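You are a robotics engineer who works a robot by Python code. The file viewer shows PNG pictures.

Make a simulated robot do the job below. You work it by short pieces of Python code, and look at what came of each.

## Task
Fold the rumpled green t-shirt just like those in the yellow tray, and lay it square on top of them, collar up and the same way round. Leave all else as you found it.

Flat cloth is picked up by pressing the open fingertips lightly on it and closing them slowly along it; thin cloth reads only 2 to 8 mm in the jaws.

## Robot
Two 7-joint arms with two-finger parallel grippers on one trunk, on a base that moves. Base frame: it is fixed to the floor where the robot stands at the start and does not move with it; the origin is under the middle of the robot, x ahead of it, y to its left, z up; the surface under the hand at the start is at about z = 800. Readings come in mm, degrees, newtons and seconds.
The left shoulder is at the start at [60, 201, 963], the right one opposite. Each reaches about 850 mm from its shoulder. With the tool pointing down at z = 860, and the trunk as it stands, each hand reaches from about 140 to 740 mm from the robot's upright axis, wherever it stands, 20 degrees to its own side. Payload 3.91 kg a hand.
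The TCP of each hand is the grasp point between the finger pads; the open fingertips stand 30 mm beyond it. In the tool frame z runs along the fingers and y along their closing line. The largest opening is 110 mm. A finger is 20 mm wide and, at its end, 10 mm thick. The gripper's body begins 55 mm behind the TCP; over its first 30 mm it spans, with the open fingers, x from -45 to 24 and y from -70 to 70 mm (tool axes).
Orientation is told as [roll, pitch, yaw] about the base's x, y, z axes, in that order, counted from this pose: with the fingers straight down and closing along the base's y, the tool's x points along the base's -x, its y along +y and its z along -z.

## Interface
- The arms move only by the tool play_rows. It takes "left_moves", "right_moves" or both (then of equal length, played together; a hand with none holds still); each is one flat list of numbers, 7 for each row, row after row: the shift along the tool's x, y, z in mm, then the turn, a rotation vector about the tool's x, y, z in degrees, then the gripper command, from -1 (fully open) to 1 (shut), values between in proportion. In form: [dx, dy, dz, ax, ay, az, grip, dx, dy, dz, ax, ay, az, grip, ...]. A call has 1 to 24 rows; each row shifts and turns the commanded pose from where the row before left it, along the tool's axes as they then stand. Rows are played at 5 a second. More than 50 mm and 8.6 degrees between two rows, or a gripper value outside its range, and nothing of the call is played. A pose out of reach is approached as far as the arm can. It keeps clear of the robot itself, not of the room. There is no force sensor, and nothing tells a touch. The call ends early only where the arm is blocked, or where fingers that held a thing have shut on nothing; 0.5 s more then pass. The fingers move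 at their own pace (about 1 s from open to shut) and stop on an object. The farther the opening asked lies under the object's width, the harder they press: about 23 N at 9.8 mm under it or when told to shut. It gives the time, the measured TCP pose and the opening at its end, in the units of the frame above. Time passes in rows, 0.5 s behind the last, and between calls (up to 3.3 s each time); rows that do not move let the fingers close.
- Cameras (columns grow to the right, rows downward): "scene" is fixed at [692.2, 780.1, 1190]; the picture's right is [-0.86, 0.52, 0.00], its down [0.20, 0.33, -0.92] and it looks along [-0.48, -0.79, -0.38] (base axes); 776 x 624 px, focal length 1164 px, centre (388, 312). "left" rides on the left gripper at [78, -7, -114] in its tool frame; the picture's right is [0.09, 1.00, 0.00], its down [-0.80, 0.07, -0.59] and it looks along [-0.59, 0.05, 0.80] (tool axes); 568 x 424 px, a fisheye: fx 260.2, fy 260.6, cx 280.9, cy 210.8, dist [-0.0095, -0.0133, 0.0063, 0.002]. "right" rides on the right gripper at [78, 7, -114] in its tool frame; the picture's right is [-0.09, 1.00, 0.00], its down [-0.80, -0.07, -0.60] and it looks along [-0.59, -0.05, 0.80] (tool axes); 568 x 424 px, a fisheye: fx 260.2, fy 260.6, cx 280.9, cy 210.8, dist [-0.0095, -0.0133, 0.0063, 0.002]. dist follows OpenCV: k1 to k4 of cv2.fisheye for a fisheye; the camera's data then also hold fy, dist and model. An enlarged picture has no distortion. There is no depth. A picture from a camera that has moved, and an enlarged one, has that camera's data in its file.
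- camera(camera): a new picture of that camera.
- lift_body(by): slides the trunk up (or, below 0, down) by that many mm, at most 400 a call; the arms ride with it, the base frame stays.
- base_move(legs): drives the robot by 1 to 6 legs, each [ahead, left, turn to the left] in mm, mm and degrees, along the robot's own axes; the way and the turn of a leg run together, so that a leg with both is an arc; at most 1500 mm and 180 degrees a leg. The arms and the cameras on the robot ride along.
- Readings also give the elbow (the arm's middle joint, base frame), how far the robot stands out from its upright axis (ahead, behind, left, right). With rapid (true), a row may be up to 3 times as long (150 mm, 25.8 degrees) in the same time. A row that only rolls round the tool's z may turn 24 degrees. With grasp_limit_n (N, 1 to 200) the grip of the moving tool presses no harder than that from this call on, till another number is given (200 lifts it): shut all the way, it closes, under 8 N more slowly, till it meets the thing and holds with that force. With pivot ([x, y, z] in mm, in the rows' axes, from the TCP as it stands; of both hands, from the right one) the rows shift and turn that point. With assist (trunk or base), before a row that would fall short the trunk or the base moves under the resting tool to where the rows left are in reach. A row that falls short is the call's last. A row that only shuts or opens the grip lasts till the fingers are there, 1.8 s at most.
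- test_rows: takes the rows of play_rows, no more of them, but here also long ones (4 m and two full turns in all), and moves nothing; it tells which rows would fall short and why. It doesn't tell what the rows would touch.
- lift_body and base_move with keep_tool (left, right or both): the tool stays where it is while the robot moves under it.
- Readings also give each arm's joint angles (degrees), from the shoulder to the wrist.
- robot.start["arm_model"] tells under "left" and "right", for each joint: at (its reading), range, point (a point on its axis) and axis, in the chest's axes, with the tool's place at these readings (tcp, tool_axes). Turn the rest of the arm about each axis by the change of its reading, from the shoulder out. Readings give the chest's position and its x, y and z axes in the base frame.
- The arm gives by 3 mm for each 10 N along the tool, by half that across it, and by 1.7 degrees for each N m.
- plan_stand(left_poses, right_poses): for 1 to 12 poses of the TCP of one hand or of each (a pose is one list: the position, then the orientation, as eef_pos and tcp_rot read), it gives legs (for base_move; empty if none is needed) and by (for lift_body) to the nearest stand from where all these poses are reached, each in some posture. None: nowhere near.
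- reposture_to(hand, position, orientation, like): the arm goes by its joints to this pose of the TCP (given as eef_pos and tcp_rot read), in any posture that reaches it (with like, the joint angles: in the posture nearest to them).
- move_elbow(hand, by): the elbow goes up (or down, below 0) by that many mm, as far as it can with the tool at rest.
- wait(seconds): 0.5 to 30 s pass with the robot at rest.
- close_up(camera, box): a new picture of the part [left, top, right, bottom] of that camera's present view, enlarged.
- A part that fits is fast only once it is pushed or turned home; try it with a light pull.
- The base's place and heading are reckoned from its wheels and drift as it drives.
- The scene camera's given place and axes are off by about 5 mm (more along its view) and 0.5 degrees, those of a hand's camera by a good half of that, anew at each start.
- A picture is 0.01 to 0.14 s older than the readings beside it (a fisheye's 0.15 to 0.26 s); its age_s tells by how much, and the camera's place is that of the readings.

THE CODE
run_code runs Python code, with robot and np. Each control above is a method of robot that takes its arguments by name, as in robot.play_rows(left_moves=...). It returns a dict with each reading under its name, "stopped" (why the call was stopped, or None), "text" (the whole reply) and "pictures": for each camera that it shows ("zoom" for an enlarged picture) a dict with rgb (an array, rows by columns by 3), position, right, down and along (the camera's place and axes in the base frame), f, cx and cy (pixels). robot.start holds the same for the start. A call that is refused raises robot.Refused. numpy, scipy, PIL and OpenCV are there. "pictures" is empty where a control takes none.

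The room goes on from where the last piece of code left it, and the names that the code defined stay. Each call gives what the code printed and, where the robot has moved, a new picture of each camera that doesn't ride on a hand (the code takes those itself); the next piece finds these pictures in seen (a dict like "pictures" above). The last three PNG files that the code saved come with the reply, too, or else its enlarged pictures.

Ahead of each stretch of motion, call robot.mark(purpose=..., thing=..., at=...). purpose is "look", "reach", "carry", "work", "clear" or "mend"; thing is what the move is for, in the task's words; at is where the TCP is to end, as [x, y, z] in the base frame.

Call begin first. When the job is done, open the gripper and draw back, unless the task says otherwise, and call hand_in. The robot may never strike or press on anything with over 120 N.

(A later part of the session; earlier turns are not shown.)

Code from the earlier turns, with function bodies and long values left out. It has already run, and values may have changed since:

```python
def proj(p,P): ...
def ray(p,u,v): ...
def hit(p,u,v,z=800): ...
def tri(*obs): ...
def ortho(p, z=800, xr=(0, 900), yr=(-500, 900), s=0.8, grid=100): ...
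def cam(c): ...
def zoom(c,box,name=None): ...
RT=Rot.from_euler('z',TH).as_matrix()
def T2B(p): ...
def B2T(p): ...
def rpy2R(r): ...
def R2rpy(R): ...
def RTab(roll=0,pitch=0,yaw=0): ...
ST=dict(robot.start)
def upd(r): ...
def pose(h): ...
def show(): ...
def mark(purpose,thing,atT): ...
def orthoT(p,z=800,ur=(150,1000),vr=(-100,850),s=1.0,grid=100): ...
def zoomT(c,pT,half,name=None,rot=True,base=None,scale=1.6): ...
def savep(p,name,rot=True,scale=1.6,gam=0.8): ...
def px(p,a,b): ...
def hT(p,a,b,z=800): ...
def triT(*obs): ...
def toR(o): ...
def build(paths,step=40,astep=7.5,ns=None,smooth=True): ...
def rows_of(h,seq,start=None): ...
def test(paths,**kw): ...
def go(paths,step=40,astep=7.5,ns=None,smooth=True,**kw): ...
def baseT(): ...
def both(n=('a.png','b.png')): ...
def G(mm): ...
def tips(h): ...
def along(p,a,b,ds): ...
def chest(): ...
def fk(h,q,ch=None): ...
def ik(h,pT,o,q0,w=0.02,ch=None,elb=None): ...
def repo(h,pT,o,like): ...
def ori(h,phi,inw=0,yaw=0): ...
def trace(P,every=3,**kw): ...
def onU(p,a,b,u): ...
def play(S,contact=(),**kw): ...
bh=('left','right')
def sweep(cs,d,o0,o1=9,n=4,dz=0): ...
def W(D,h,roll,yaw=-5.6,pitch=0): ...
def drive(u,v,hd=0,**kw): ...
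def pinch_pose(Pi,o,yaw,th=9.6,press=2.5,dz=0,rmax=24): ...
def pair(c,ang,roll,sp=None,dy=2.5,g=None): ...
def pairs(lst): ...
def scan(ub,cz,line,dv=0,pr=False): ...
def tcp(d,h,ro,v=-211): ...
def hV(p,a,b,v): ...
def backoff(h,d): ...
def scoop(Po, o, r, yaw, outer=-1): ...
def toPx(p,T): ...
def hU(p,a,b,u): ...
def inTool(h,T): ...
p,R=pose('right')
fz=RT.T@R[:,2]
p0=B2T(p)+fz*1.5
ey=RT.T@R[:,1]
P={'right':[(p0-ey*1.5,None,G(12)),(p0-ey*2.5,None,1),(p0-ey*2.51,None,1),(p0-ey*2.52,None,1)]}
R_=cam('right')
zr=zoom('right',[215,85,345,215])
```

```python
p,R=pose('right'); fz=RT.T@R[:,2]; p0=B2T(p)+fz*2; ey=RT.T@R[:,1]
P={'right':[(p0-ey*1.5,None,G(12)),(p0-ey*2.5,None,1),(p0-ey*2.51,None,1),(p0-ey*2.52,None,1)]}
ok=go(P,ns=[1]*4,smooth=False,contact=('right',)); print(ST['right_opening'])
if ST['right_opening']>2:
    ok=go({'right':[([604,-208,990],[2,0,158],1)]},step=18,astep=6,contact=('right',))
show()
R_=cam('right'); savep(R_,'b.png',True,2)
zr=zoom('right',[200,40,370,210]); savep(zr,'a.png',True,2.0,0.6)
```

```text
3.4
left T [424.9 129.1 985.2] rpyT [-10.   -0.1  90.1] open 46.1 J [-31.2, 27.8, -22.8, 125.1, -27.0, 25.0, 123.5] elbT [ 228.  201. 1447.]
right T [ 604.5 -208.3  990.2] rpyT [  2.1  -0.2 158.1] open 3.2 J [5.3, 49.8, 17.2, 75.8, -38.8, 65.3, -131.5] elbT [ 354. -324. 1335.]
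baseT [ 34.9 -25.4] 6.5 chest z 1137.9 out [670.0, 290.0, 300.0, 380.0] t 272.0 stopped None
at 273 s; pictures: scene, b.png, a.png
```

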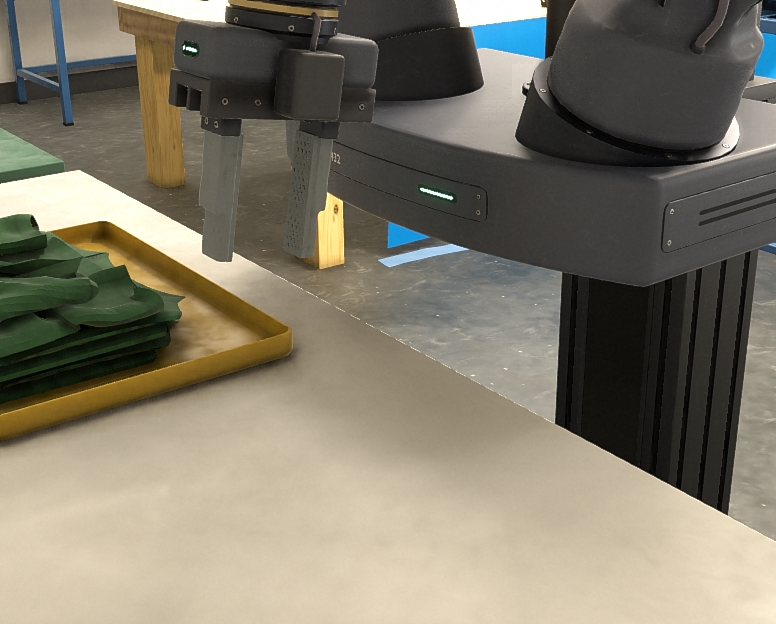

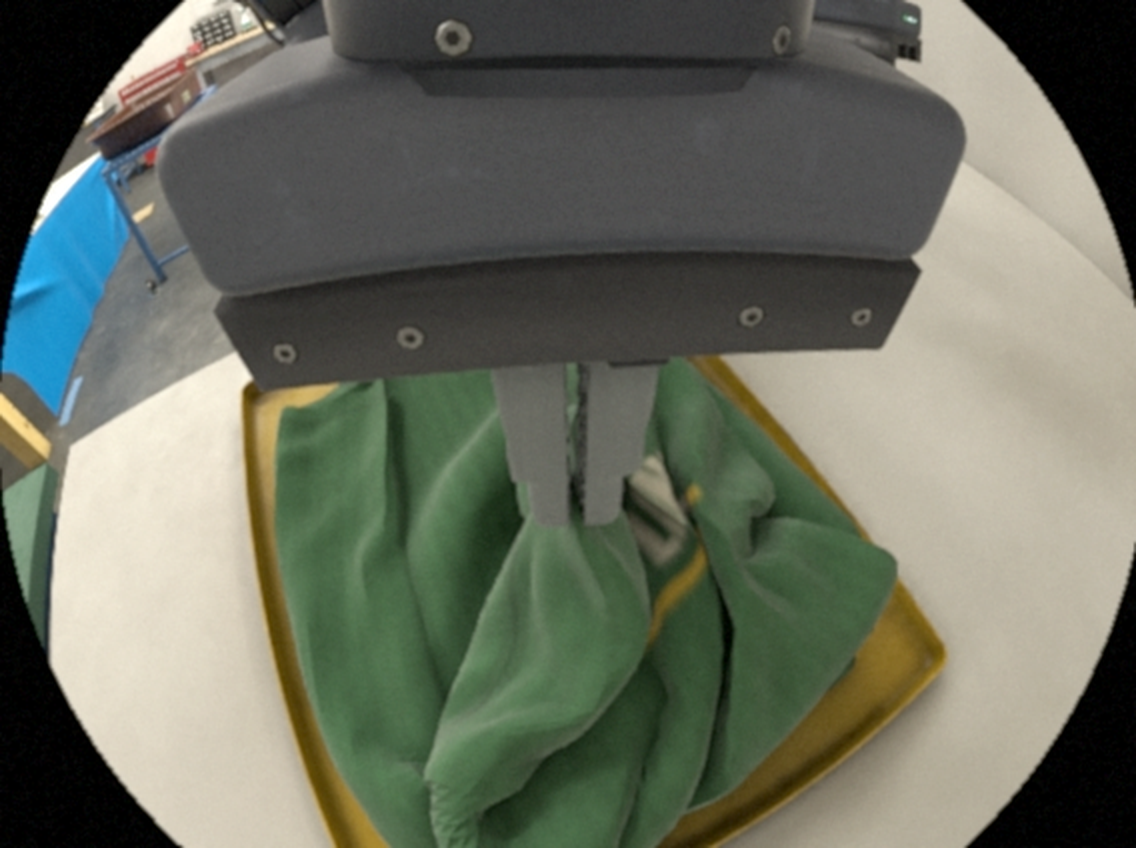

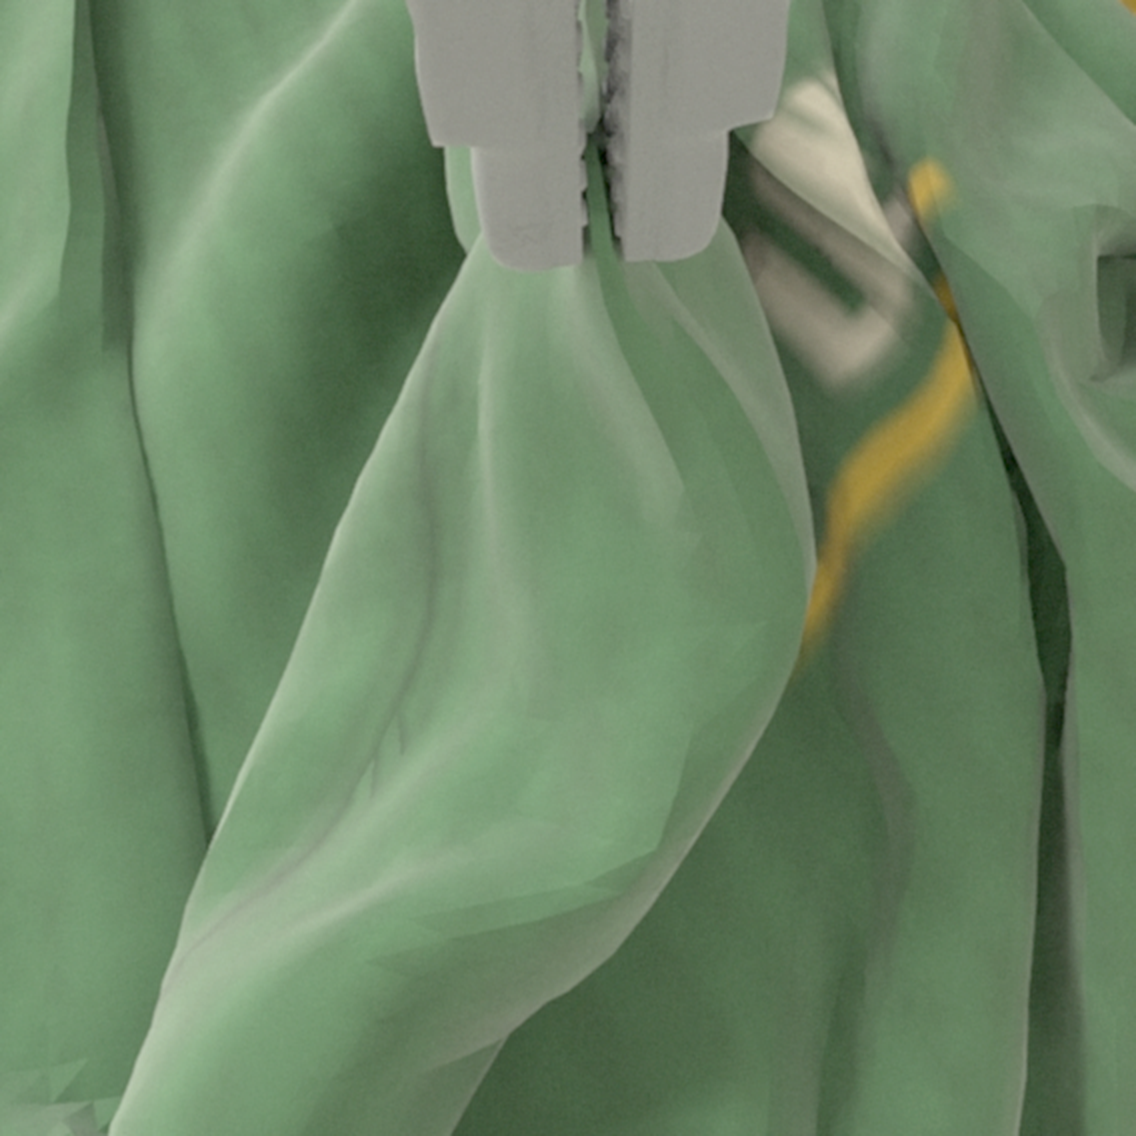

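```python
P={'right':[([575,-258,1000],[0,0,132],1),([535,-292,990],[-4,0,108],1),([505,-305,972],[-8,0,95],1)],
   'left':[([425,70,980],[-12,0,90],G(46)),([425,-30,965],[-16,0,90],G(46)),([425,-98,948],[-20,0,90],G(46))]}
trace(P,every=3,step=28,astep=6); r=test(P,step=28,astep=6)
if 'every row' in r['text']:
    mark('mend','right shoulder of the green t-shirt',P['right'][-1][0])
    ok=go(P,step=28,astep=6,contact=('right',)); show()
    L,R_=both()
```

```text
right
   [ 587. -239.  997.] [   8   45   15   81  -36   62 -120] 0.0 [ 335. -340. 1351.]
   [ 568. -266.  999.] [  10   40   12   86  -33   58 -109] 0.0 [ 313. -351. 1368.]
   [ 544. -286.  993.] [ 11  36   8  94 -31  50 -97] 0.0 [ 291. -358. 1383.]
   [ 515. -301.  979.] [ 11  31   4 103 -32  40 -85] 0.0 [ 272. -359. 1397.]
   [ 505. -305.  972.] [ 10  30   1 107 -33  36 -80] 0.0 [ 267. -358. 1401.]
left
   [425.  96. 982.] [-37  31 -23 124 -27  23 129] 0.0 [ 235.  174. 1446.]
   [425.  54. 978.] [-44  36 -24 123 -26  22 136] 0.0 [ 238.  138. 1443.]
   [425.  -8. 969.] [-54  44 -24 119 -24  20 145] 0.0 [ 234.   82. 1432.]
   [425. -75. 954.] [-62  53 -25 112 -22  20 154] 0.0 [ 221.   19. 1412.]
   [425. -98. 948.] [-65  56 -26 110 -21  20 156] 0.0 [ 214.   -2. 1402.]
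13 rows; every row is in reach
left T [425.  -97.1 948.4] rpyT [-20.   -0.1  90. ] open 46.1 J [-66.9, 56.7, -27.5, 109.8, -16.2, 19.3, 152.1] elbT [ 207.   -6. 1402.]
right T [ 505.1 -305.8  972. ] rpyT [-7.7  0.  95.1] open 3.2 J [11.0, 30.4, 2.1, 106.6, -32.9, 36.2, -79.8] elbT [ 265. -358. 1401.]
baseT [ 34.9 -25.4] 6.4 chest z 1138.1 out [520.0, 290.0, 290.0, 400.0] t 276.4 stopped None
at 276 s; pictures: scene, a.png, b.png
```

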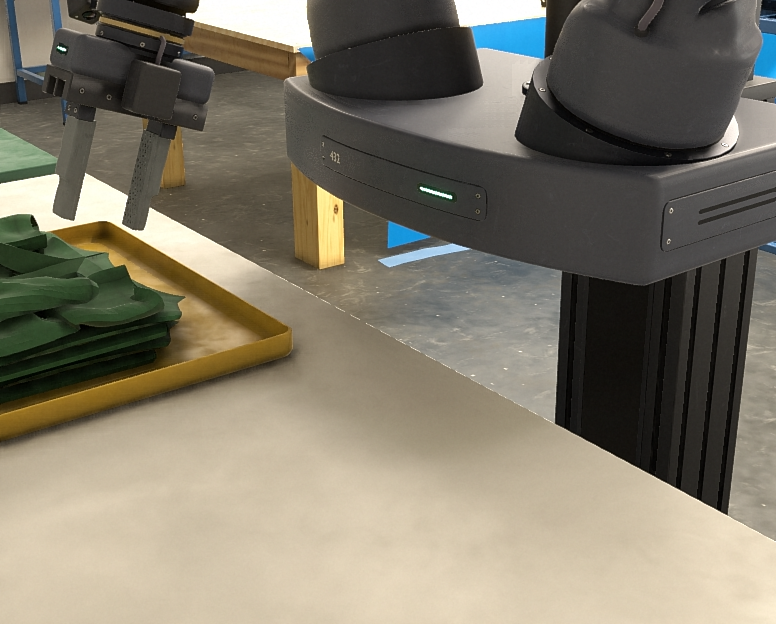

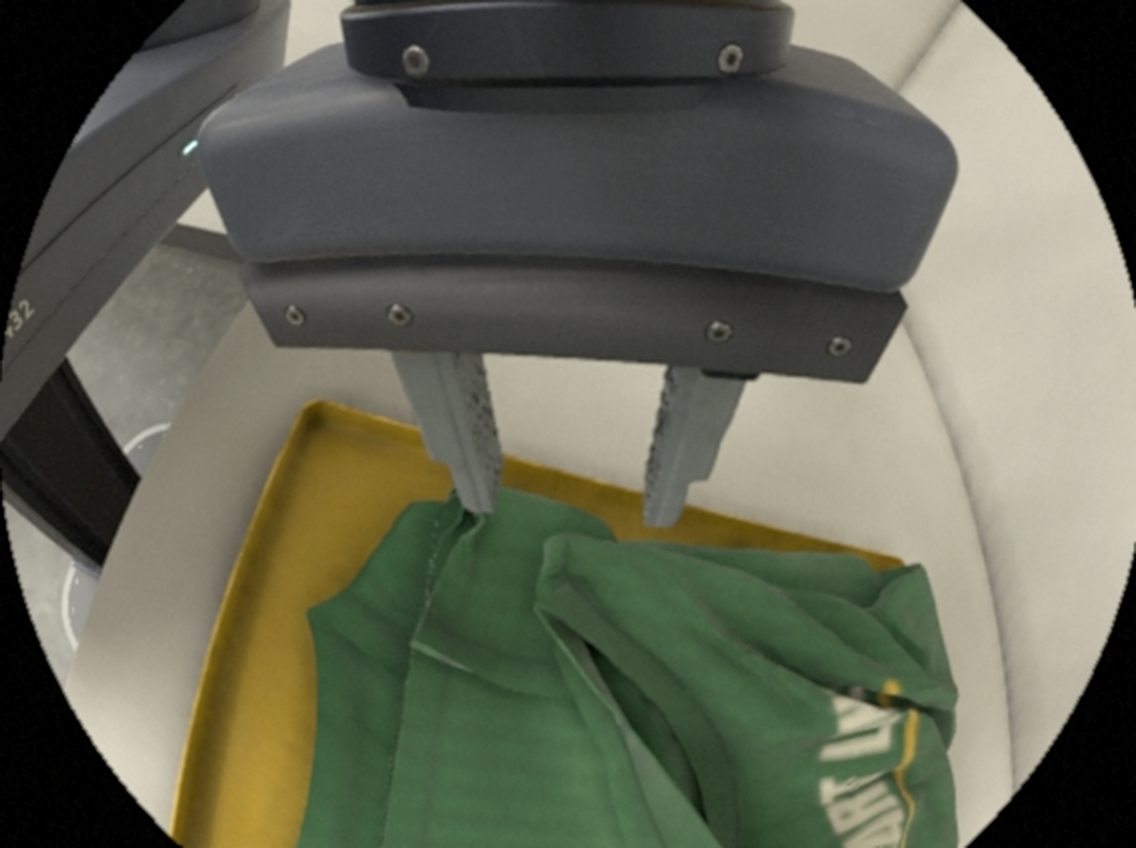

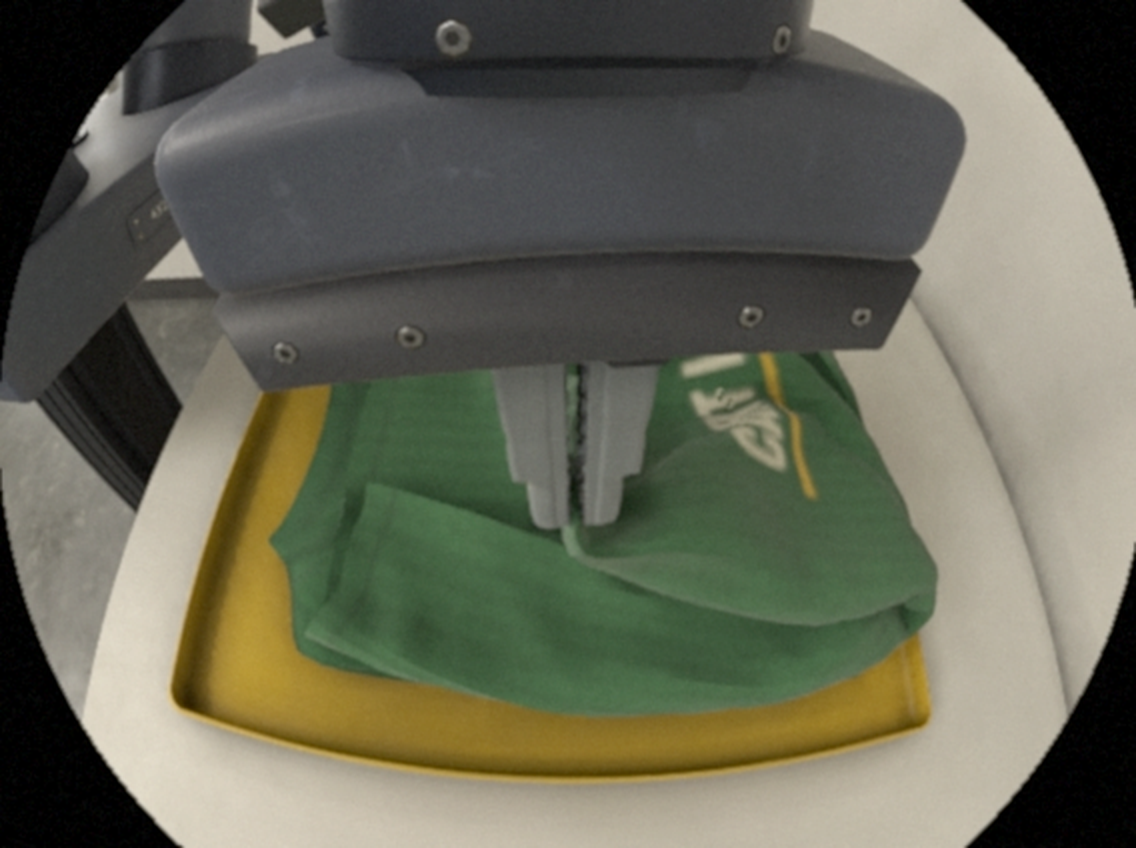

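```python
zl=zoom('left',[240,85,350,185]); savep(zl,'a.png',True,2.0,0.6)
zs=zoom('scene',[20,235,170,355]); savep(zs,'b.png',False,1.5,0.55)
zl2=zoom('left',[80,0,330,190]); savep(zl2,'c.png',True,2.0,0.6)
```

```text
at 276 s; pictures: a.png, b.png, c.png
```

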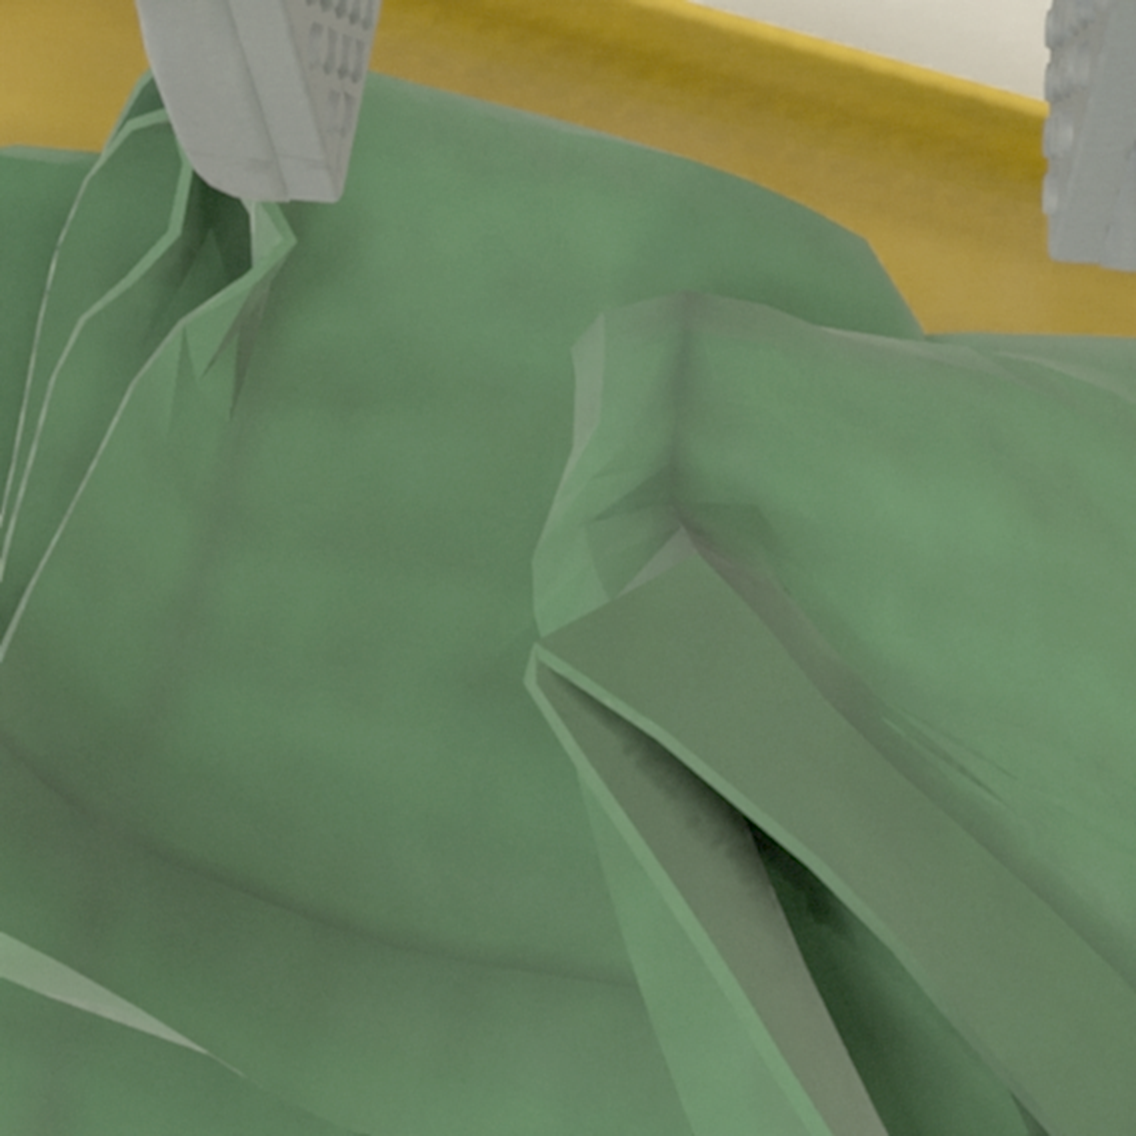

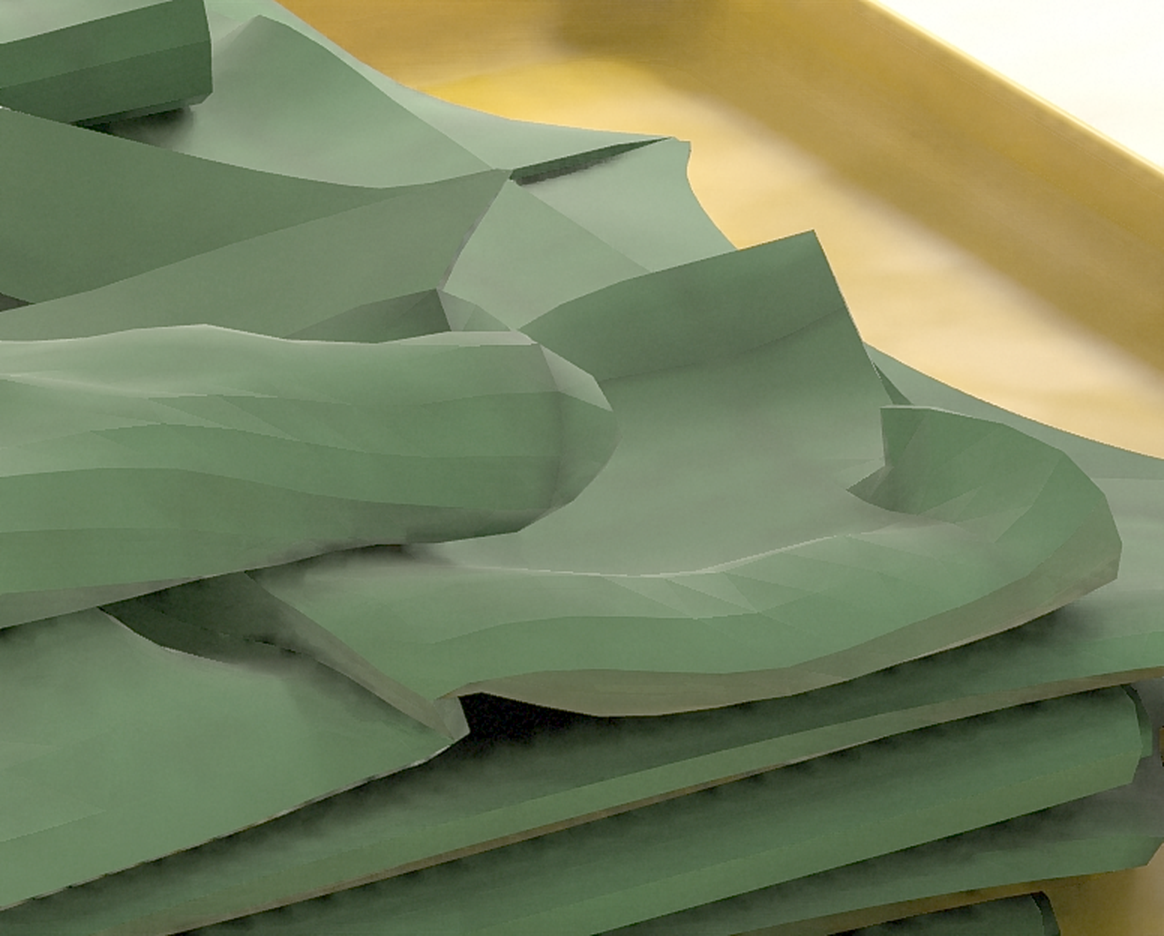

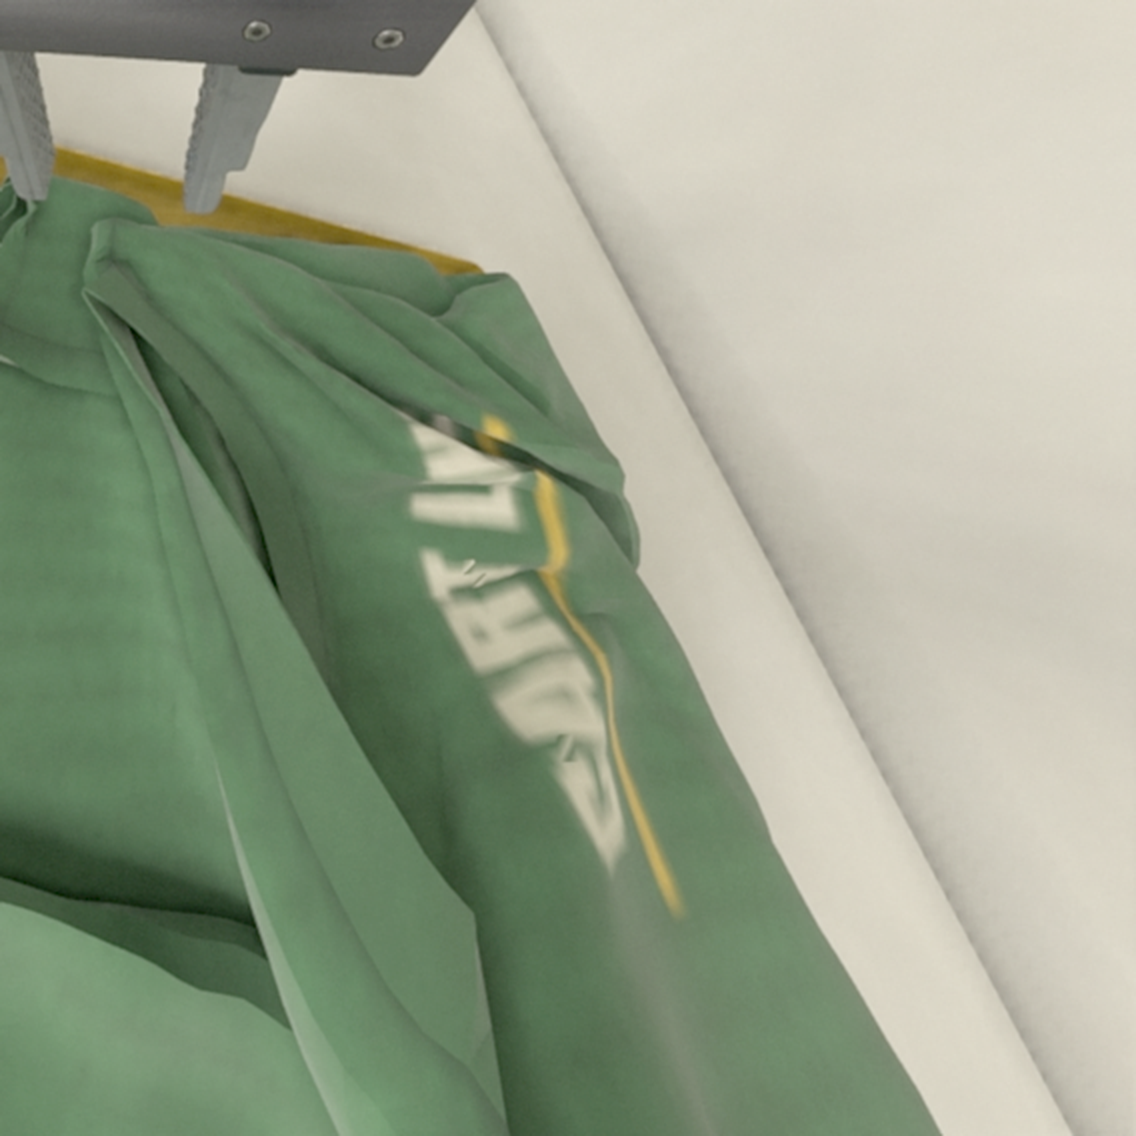

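```python
for nm,a,b in [('collar tip',(535,648),(508,170)),('collar base',(683,528),(437,290)),('crease top',(672,470),(538,343)),('crease side',(690,293),(560,440)),('nose',(603,315),(615,415)),('hem kink',(865,238),(455,692)),('hem tab',(295,240),(883,408)),('tab base',(232,415),(848,490))]:
    print(nm,triT((zl,*a),(zs,*b)))
for v in (-90,-95,-100): print(v,'roll bottom',hV(zs,520,530,v),'roll top',hV(zs,450,343,v),hV(zs,205,325,v),'nose',hV(zs,618,430,v))
p,R=pose('left'); print('tips in scene',[toPx(seen['scene']|{'_rot':False,'_s':1},B2T(p+R@np.array([-10,y,30]))) for y in (23,-23)])
z5=zoom('scene',[40,180,170,260]); savep(z5,'a.png',False,1.5,0.7); print([toPx(z5,B2T(p+R@np.array([x,y,30]))) for y in (23,-23) for x in (-10,10)])
```

```text
collar tip (array([ 438.5, -122.3,  881.4]), array([1.5, 1.5]))
collar base (array([ 451.6, -109.1,  875.3]), array([2.2, 2.2]))
crease top (array([ 448.3, -101.8,  871.3]), array([1.2, 1.2]))
crease side (array([451.6, -84.7, 867.1]), array([1., 1.]))
nose (array([444.1, -88.6, 866.8]), array([1.1, 1.1]))
hem kink (array([472.9, -66.9, 852. ]), array([0., 0.]))
hem tab (array([417.1, -86.2, 862.1]), array([1.1, 1.1]))
tab base (array([416.4, -97.8, 849.4]), array([1.1, 1.1]))
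-90 roll bottom [455.7 -90.  856.9] roll top [460.7 -90.  877.7] [484.6 -90.  885. ] nose [444.6 -90.  864.8]
-95 roll bottom [453.7 -95.  854.8] roll top [458.8 -95.  875.8] [482.8 -95.  883.1] nose [442.5 -95.  862.8]
-100 roll bottom [ 451.7 -100.   852.7] roll top [ 456.8 -100.   873.8] [ 481.  -100.   881.2] nose [ 440.5 -100.   860.7]
tips in scene [array([133., 224.]), array([ 78., 215.])]
[array([836., 506.]), array([733., 449.]), array([337., 423.]), array([239., 365.])]
at 276 s; pictures: a.png
```

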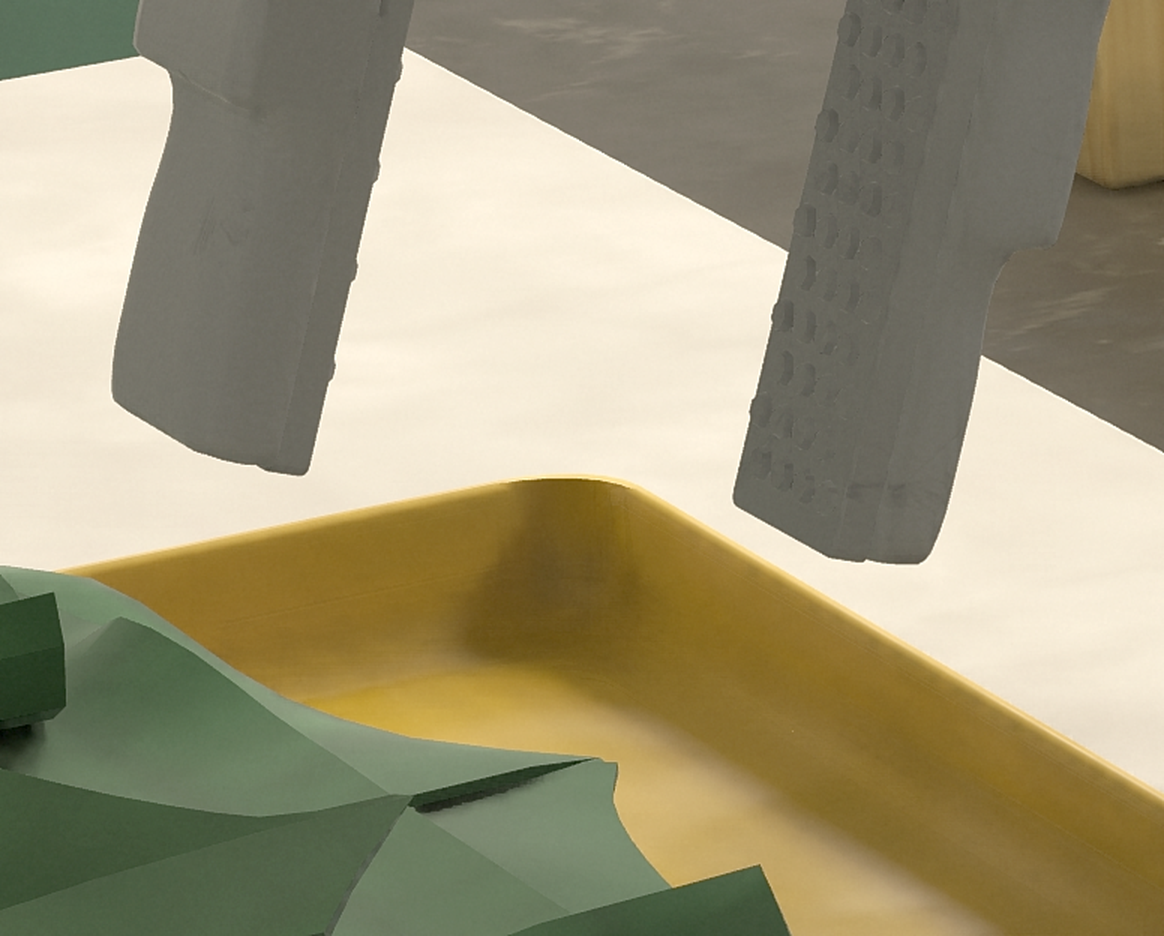

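```python
sL=scoop([436,-100,864],38,-32,90,outer=1); print(sL)
P={'left':[(sL[0]+[-3,0,14],sL[1],G(38)),(sL[0],sL[1],G(38))]}
trace(P,every=1,step=16); r=test(P,step=16)
if 'every row' in r['text']:
    mark('mend','left shoulder of the green t-shirt',sL[0])
    ok=go(P,step=[18,7],astep=6); show()
    zs=zoom('scene',[20,235,170,355]); savep(zs,'b.png',False,1.5,0.55)
    zl=zoom('left',[225,95,345,215]); savep(zl,'a.png',True,2.0,0.6)
```

```text
(array([ 436.2153359 , -100.        ,  899.50990891]), [-32, 0, 90])
left
   [428. -98. 937.] [-71  61 -31 111 -16  14 155] 0.0 [ 193.  -33. 1389.]
   [430. -99. 926.] [-75  66 -35 112 -15   8 158] 0.0 [ 175.  -59. 1372.]
   [ 433. -100.  914.] [-80  71 -39 113 -13   3 161] 0.0 [ 155.  -85. 1349.]
   [ 436. -100.  900.] [-79  74 -38 112 -12   1 161] 0.0 [ 160.  -94. 1337.]
4 rows; every row is in reach
left T [ 436.3 -100.1  899.3] rpyT [-32.1  -0.1  90.1] open 38.1 J [-79.2, 73.6, -38.9, 112.0, -5.9, 1.6, 155.3] elbT [ 156.  -92. 1336.]
right T [ 505.  -305.7  972. ] rpyT [-7.7  0.  95.1] open 3.2 J [11.0, 30.2, 2.1, 106.6, -32.8, 36.4, -79.8] elbT [ 265. -358. 1400.]
baseT [ 34.9 -25.4] 6.4 chest z 1137.0 out [520.0, 290.0, 290.0, 400.0] t 278.1 stopped None
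at 278 s; pictures: scene, b.png, a.png
```

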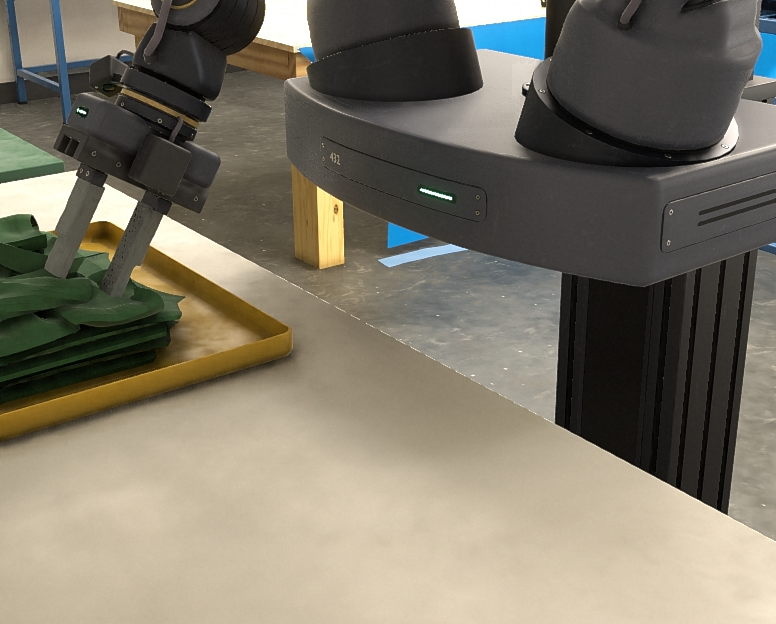

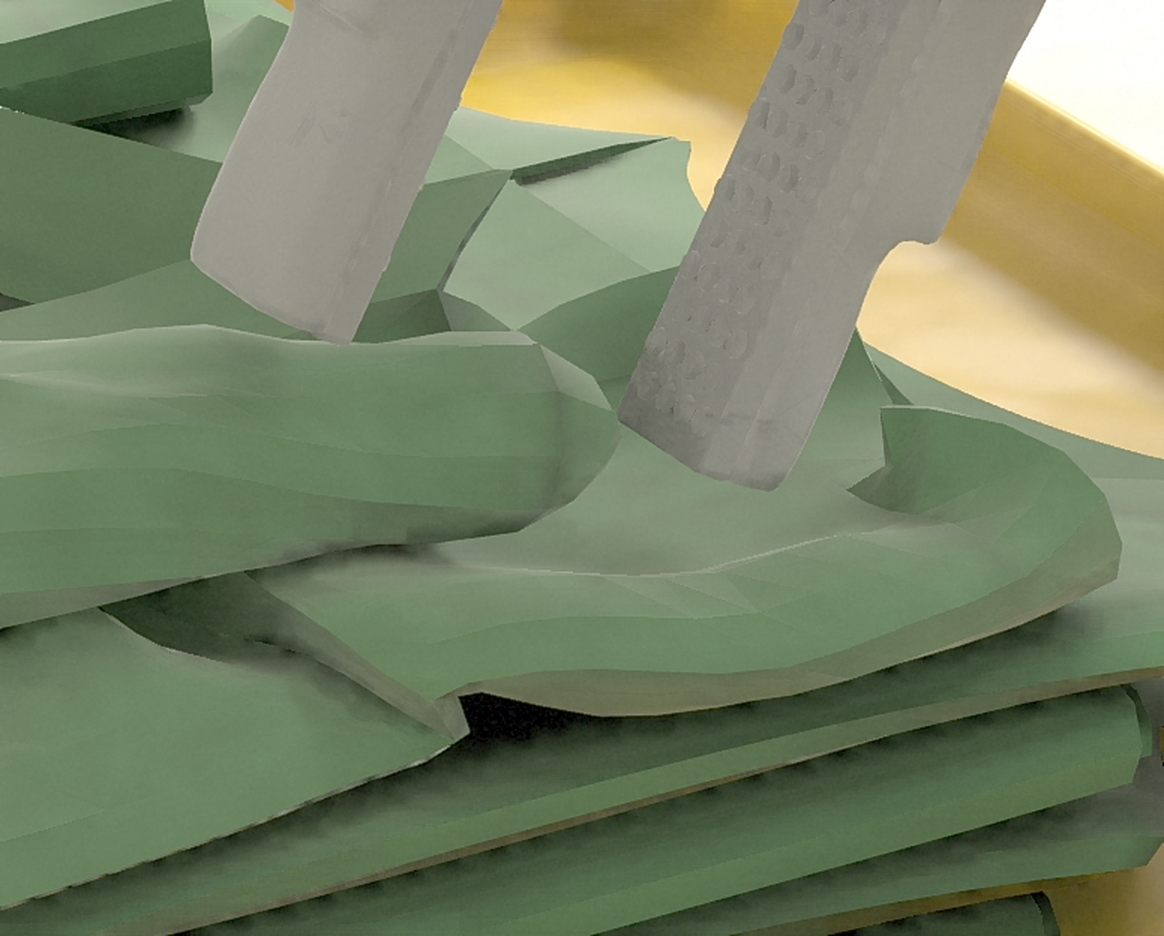

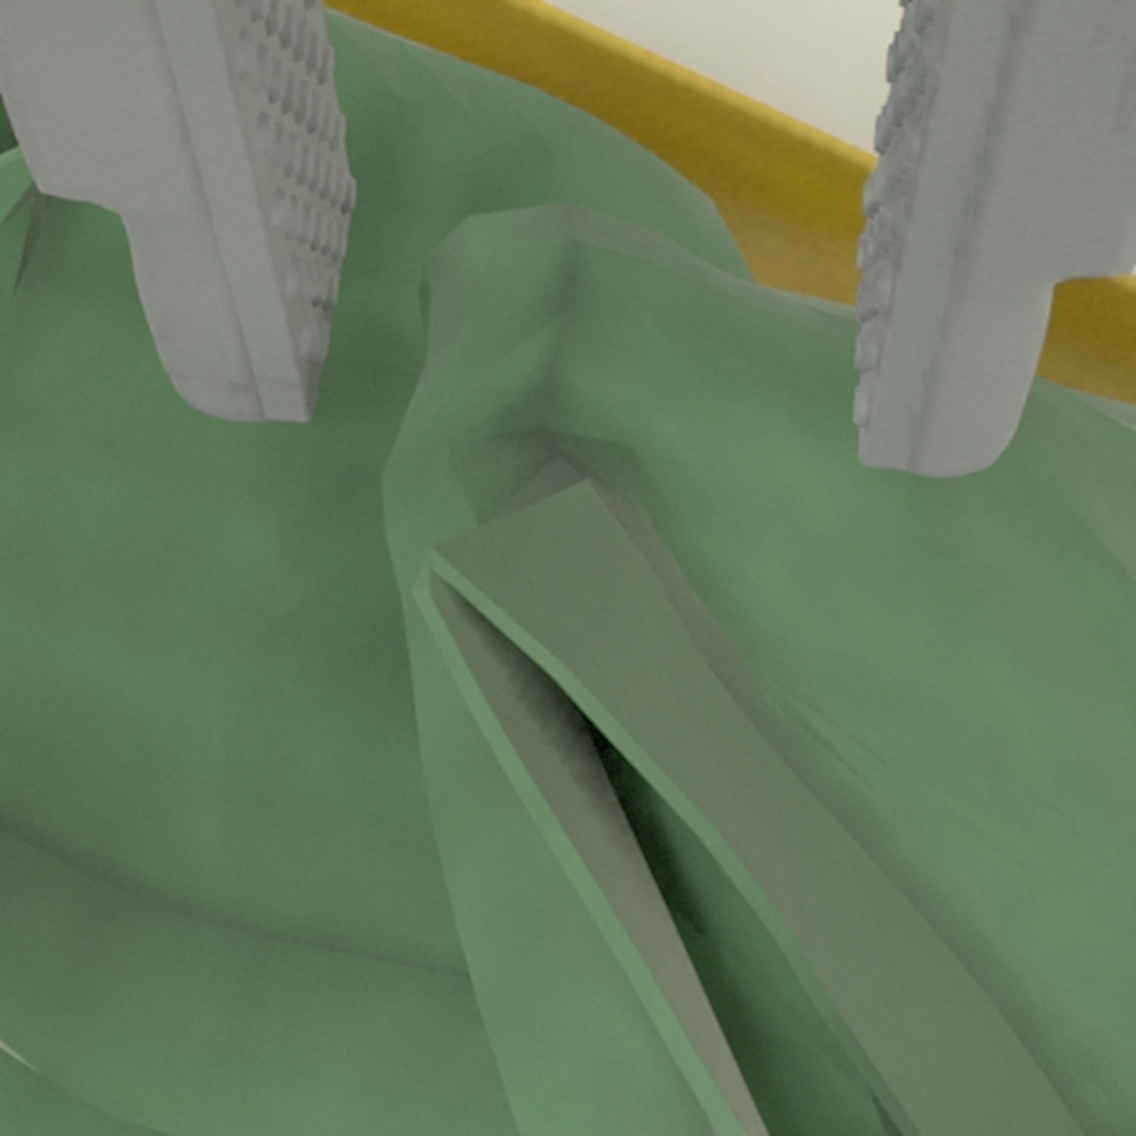

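```python
W=[]
for u,z,o in [(439,861,34),(445,861,25),(451,862,16),(455,863,9)]:
    s=scoop([u,-101,z],o,-32,90,outer=1); W.append((s[0],s[1],G(o)))
W+= [(W[-1][0]+[1,0,0],None,1),(W[-1][0]+[1,0,0.01],None,1),(W[-1][0]+[1,0,0.02],None,1)]
ok=go({'left':W},ns=[1]*7,smooth=False); print(ST['left_opening'])
if ST['left_opening']>2:
    ok=go({'left':[([446,-101,925],[-22,0,90],1)]},step=14,astep=5,contact=('left',))
show()
zs=zoom('scene',[20,215,190,355]); savep(zs,'b.png',False,1.5,0.55)
zl=zoom('left',[200,60,370,215]); savep(zl,'a.png',True,2.0,0.6)
```

```text
2.7
left T [ 446.2 -101.2  924.3] rpyT [-21.9   0.3  89.8] open 2.7 J [-67.7, 63.1, -31.5, 107.0, -5.1, 14.6, 142.5] elbT [ 211.  -34. 1377.]
right T [ 505.1 -305.7  971.8] rpyT [-7.7  0.  95.1] open 3.2 J [11.0, 30.3, 2.1, 106.7, -32.8, 36.3, -79.8] elbT [ 265. -358. 1401.]
baseT [ 34.9 -25.4] 6.4 chest z 1137.5 out [520.0, 290.0, 290.0, 400.0] t 281.1 stopped None
at 281 s; pictures: scene, b.png, a.png
```

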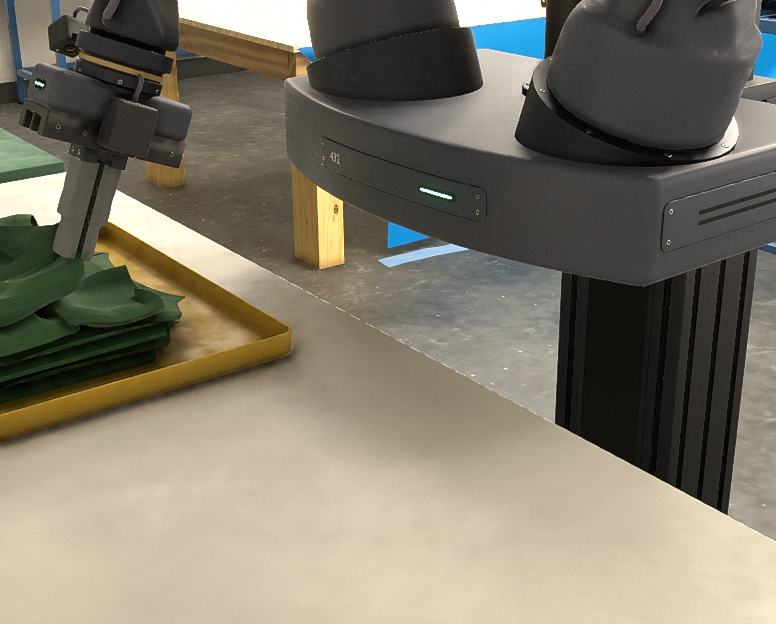

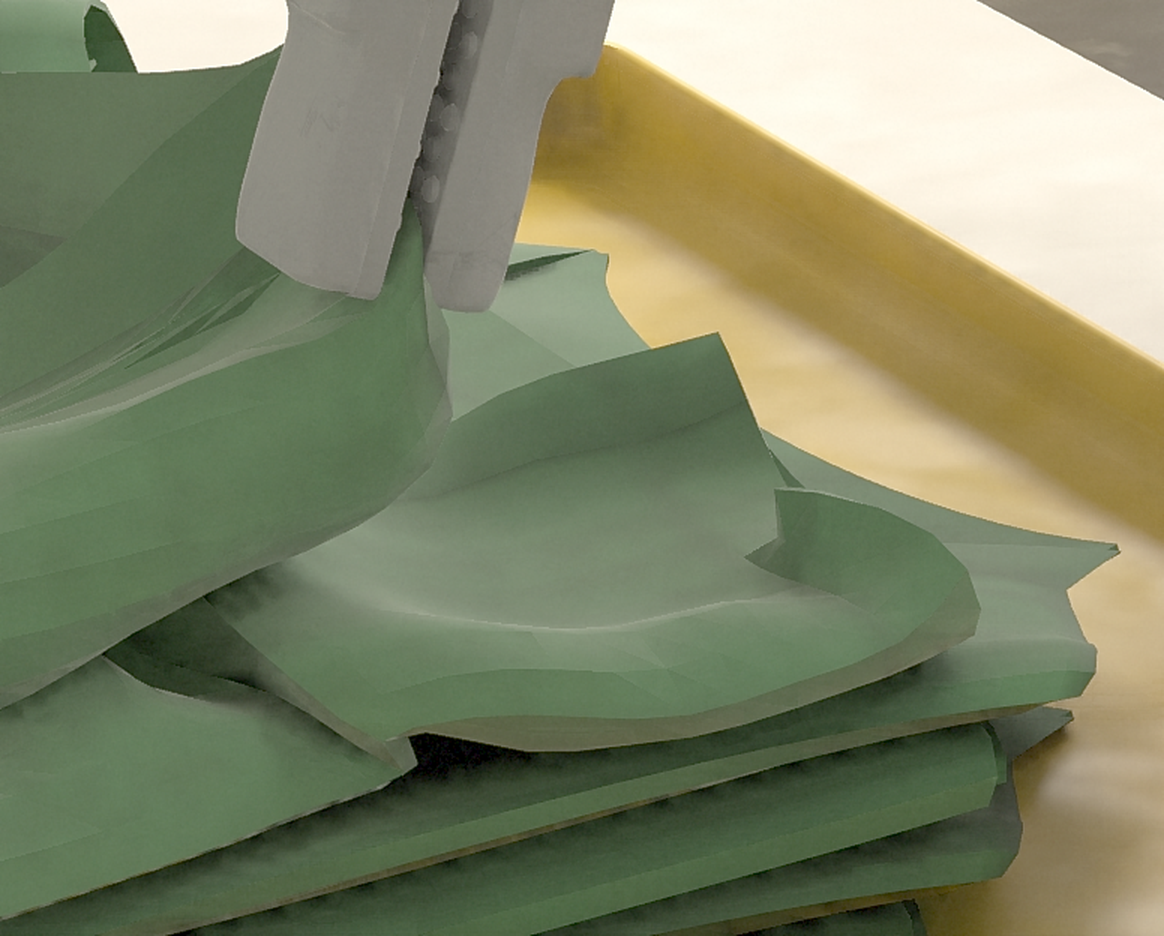

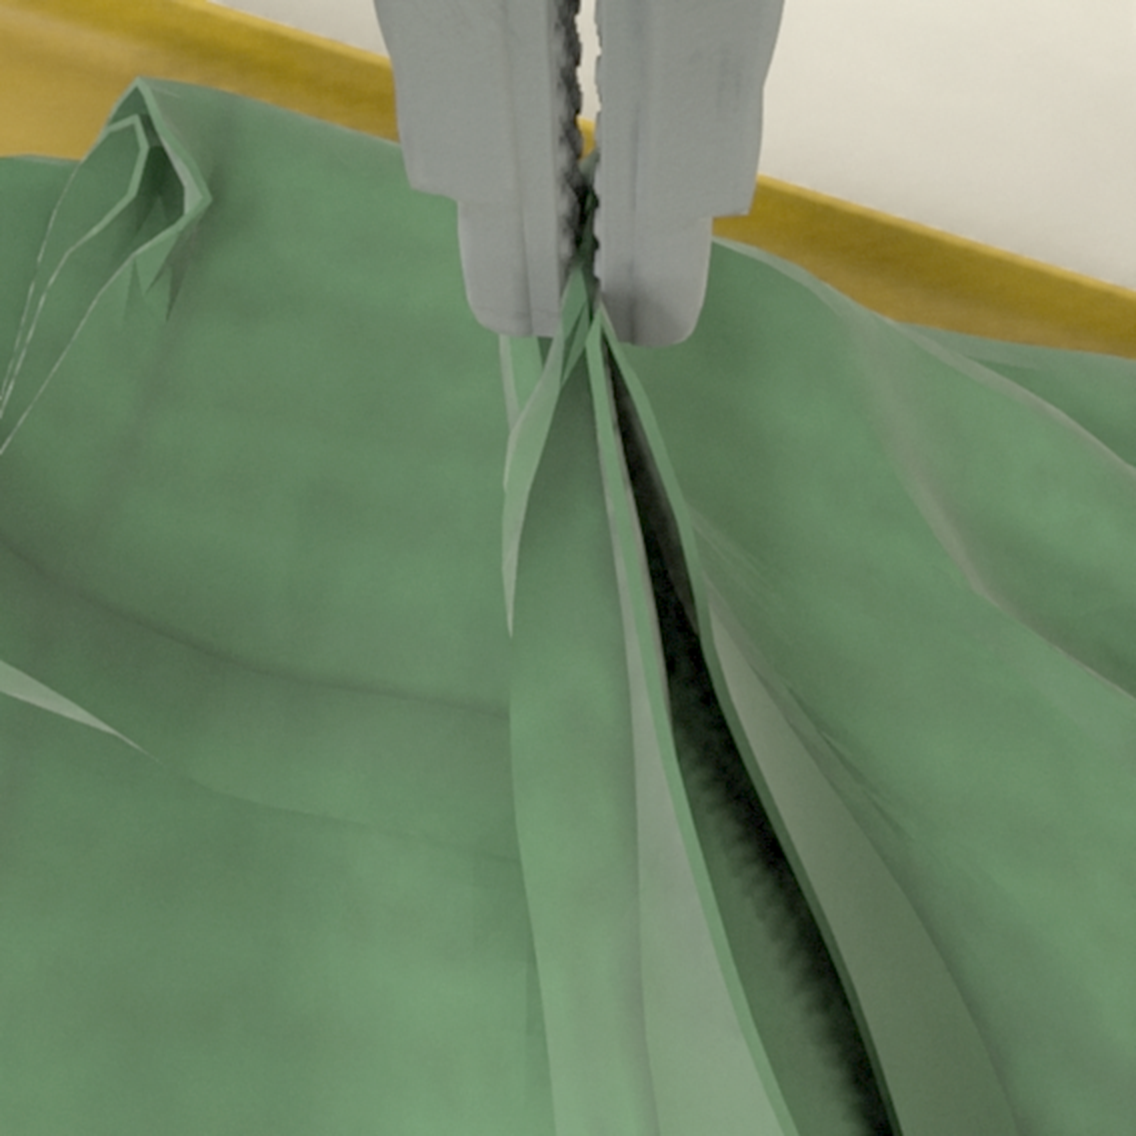

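```python
def tipT(u,v,z,ro): 
    a=np.radians(-ro); return np.array([u-30*np.sin(a),v,z+30*np.cos(a)])
def sh(u,z,rl,rr,vl=-114,vr=-335,du=10):
    return (tipT(u,vl,z,rl),[rl,0,90],1),(tipT(u+du,vr,z,rr),[rr,0,90],1)
def shP(lst):
    w=[sh(*x) for x in lst]; return {'left':[a for a,b in w],'right':[b for a,b in w]}
A1=[(478,965,-18,-12,-108,-318,22),(488,1020,-18,-16,-114,-333,10)]
A2=[(445,975,-20,-16),(410,920,-20,-14),(388,876,-20,-12)]
trace(shP(A1+A2),every=2,step=20); r=test(shP(A1+A2),step=20)
if 'every row' in r['text']:
    mark('work','collar half of the green t-shirt',tipT(393,-225,876,-16))
    ok=go(shP(A1),step=18,astep=4,contact=bh); show()
    L,R_=both()
```

```text
left
   [ 458. -105.  959.] [-65  58 -30 104  -6  23 139] 0.0 [ 216.  -11. 1395.]
   [ 469. -108.  994.] [-64  54 -30  99  -6  31 137] 0.0 [ 217.   10. 1408.]
   [ 477. -113. 1038.] [-65  50 -30  95  -6  39 135] 0.0 [ 208.   27. 1422.]
   [ 474. -114. 1044.] [-66  50 -31  96  -6  39 136] 0.0 [ 202.   28. 1424.]
   [ 447. -114. 1017.] [-69  51 -32 102  -7  33 140] 0.0 [ 188.   15. 1422.]
   [ 425. -114.  990.] [-72  54 -32 106  -6  27 143] 0.0 [ 1.800e+02 -1.000e+00  1.415e+03]
   [ 408. -114.  962.] [-74  57 -31 110  -5  22 145] 0.0 [ 176.  -19. 1405.]
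   [ 392. -114.  934.] [-75  61 -30 112  -4  17 147] 0.0 [ 174.  -38. 1390.]
   [ 378. -114.  904.] [-76  65 -30 113  -2  12 149] 0.0 [ 172.  -59. 1372.]
right
   [ 499. -311.  981.] [ 11  28   1 109 -33  34 -78] 0.0 [ 253. -360. 1408.]
   [ 494. -318.  994.] [ 11  24   0 111 -33  33 -76] 0.0 [ 236. -360. 1417.]
   [ 491. -330. 1037.] [ 12  18   2 111 -30  36 -80] 0.0 [ 200. -361. 1432.]
   [ 483. -334. 1044.] [ 13  15   2 113 -30  35 -81] 0.0 [ 185. -361. 1437.]
   [ 458. -335. 1018.] [ 14  15   0 119 -33  29 -80] 0.0 [ 184. -362. 1436.]
   [ 438. -335.  991.] [ 14  16  -3 124 -37  23 -77] 0.0 [ 192. -363. 1434.]
   [ 421. -335.  963.] [ 12  20  -7 127 -41  17 -73] 0.0 [ 209. -362. 1428.]
   [ 405. -335.  935.] [  9  24 -14 129 -46  11 -69] 0.0 [ 234. -356. 1420.]
   [ 392. -335.  905.] [  4  30 -22 130 -48   3 -66] 0.0 [ 268. -343. 1407.]
18 rows; every row is in reach
left T [ 479.1 -113.6 1048.3] rpyT [-17.9   0.2  89.8] open 2.7 J [-64.3, 49.0, -29.6, 94.4, -6.9, 40.7, 135.4] elbT [ 206.   35. 1425.]
right T [ 490.1 -333.2 1049.4] rpyT [-15.5  -0.   89.9] open 3.2 J [13.1, 15.6, 3.3, 110.9, -29.0, 37.4, -81.7] elbT [ 186. -358. 1436.]
baseT [ 34.9 -25.4] 6.4 chest z 1137.2 out [490.0, 290.0, 290.0, 410.0] t 284.1 stopped None
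at 284 s; pictures: scene, a.png, b.png
```

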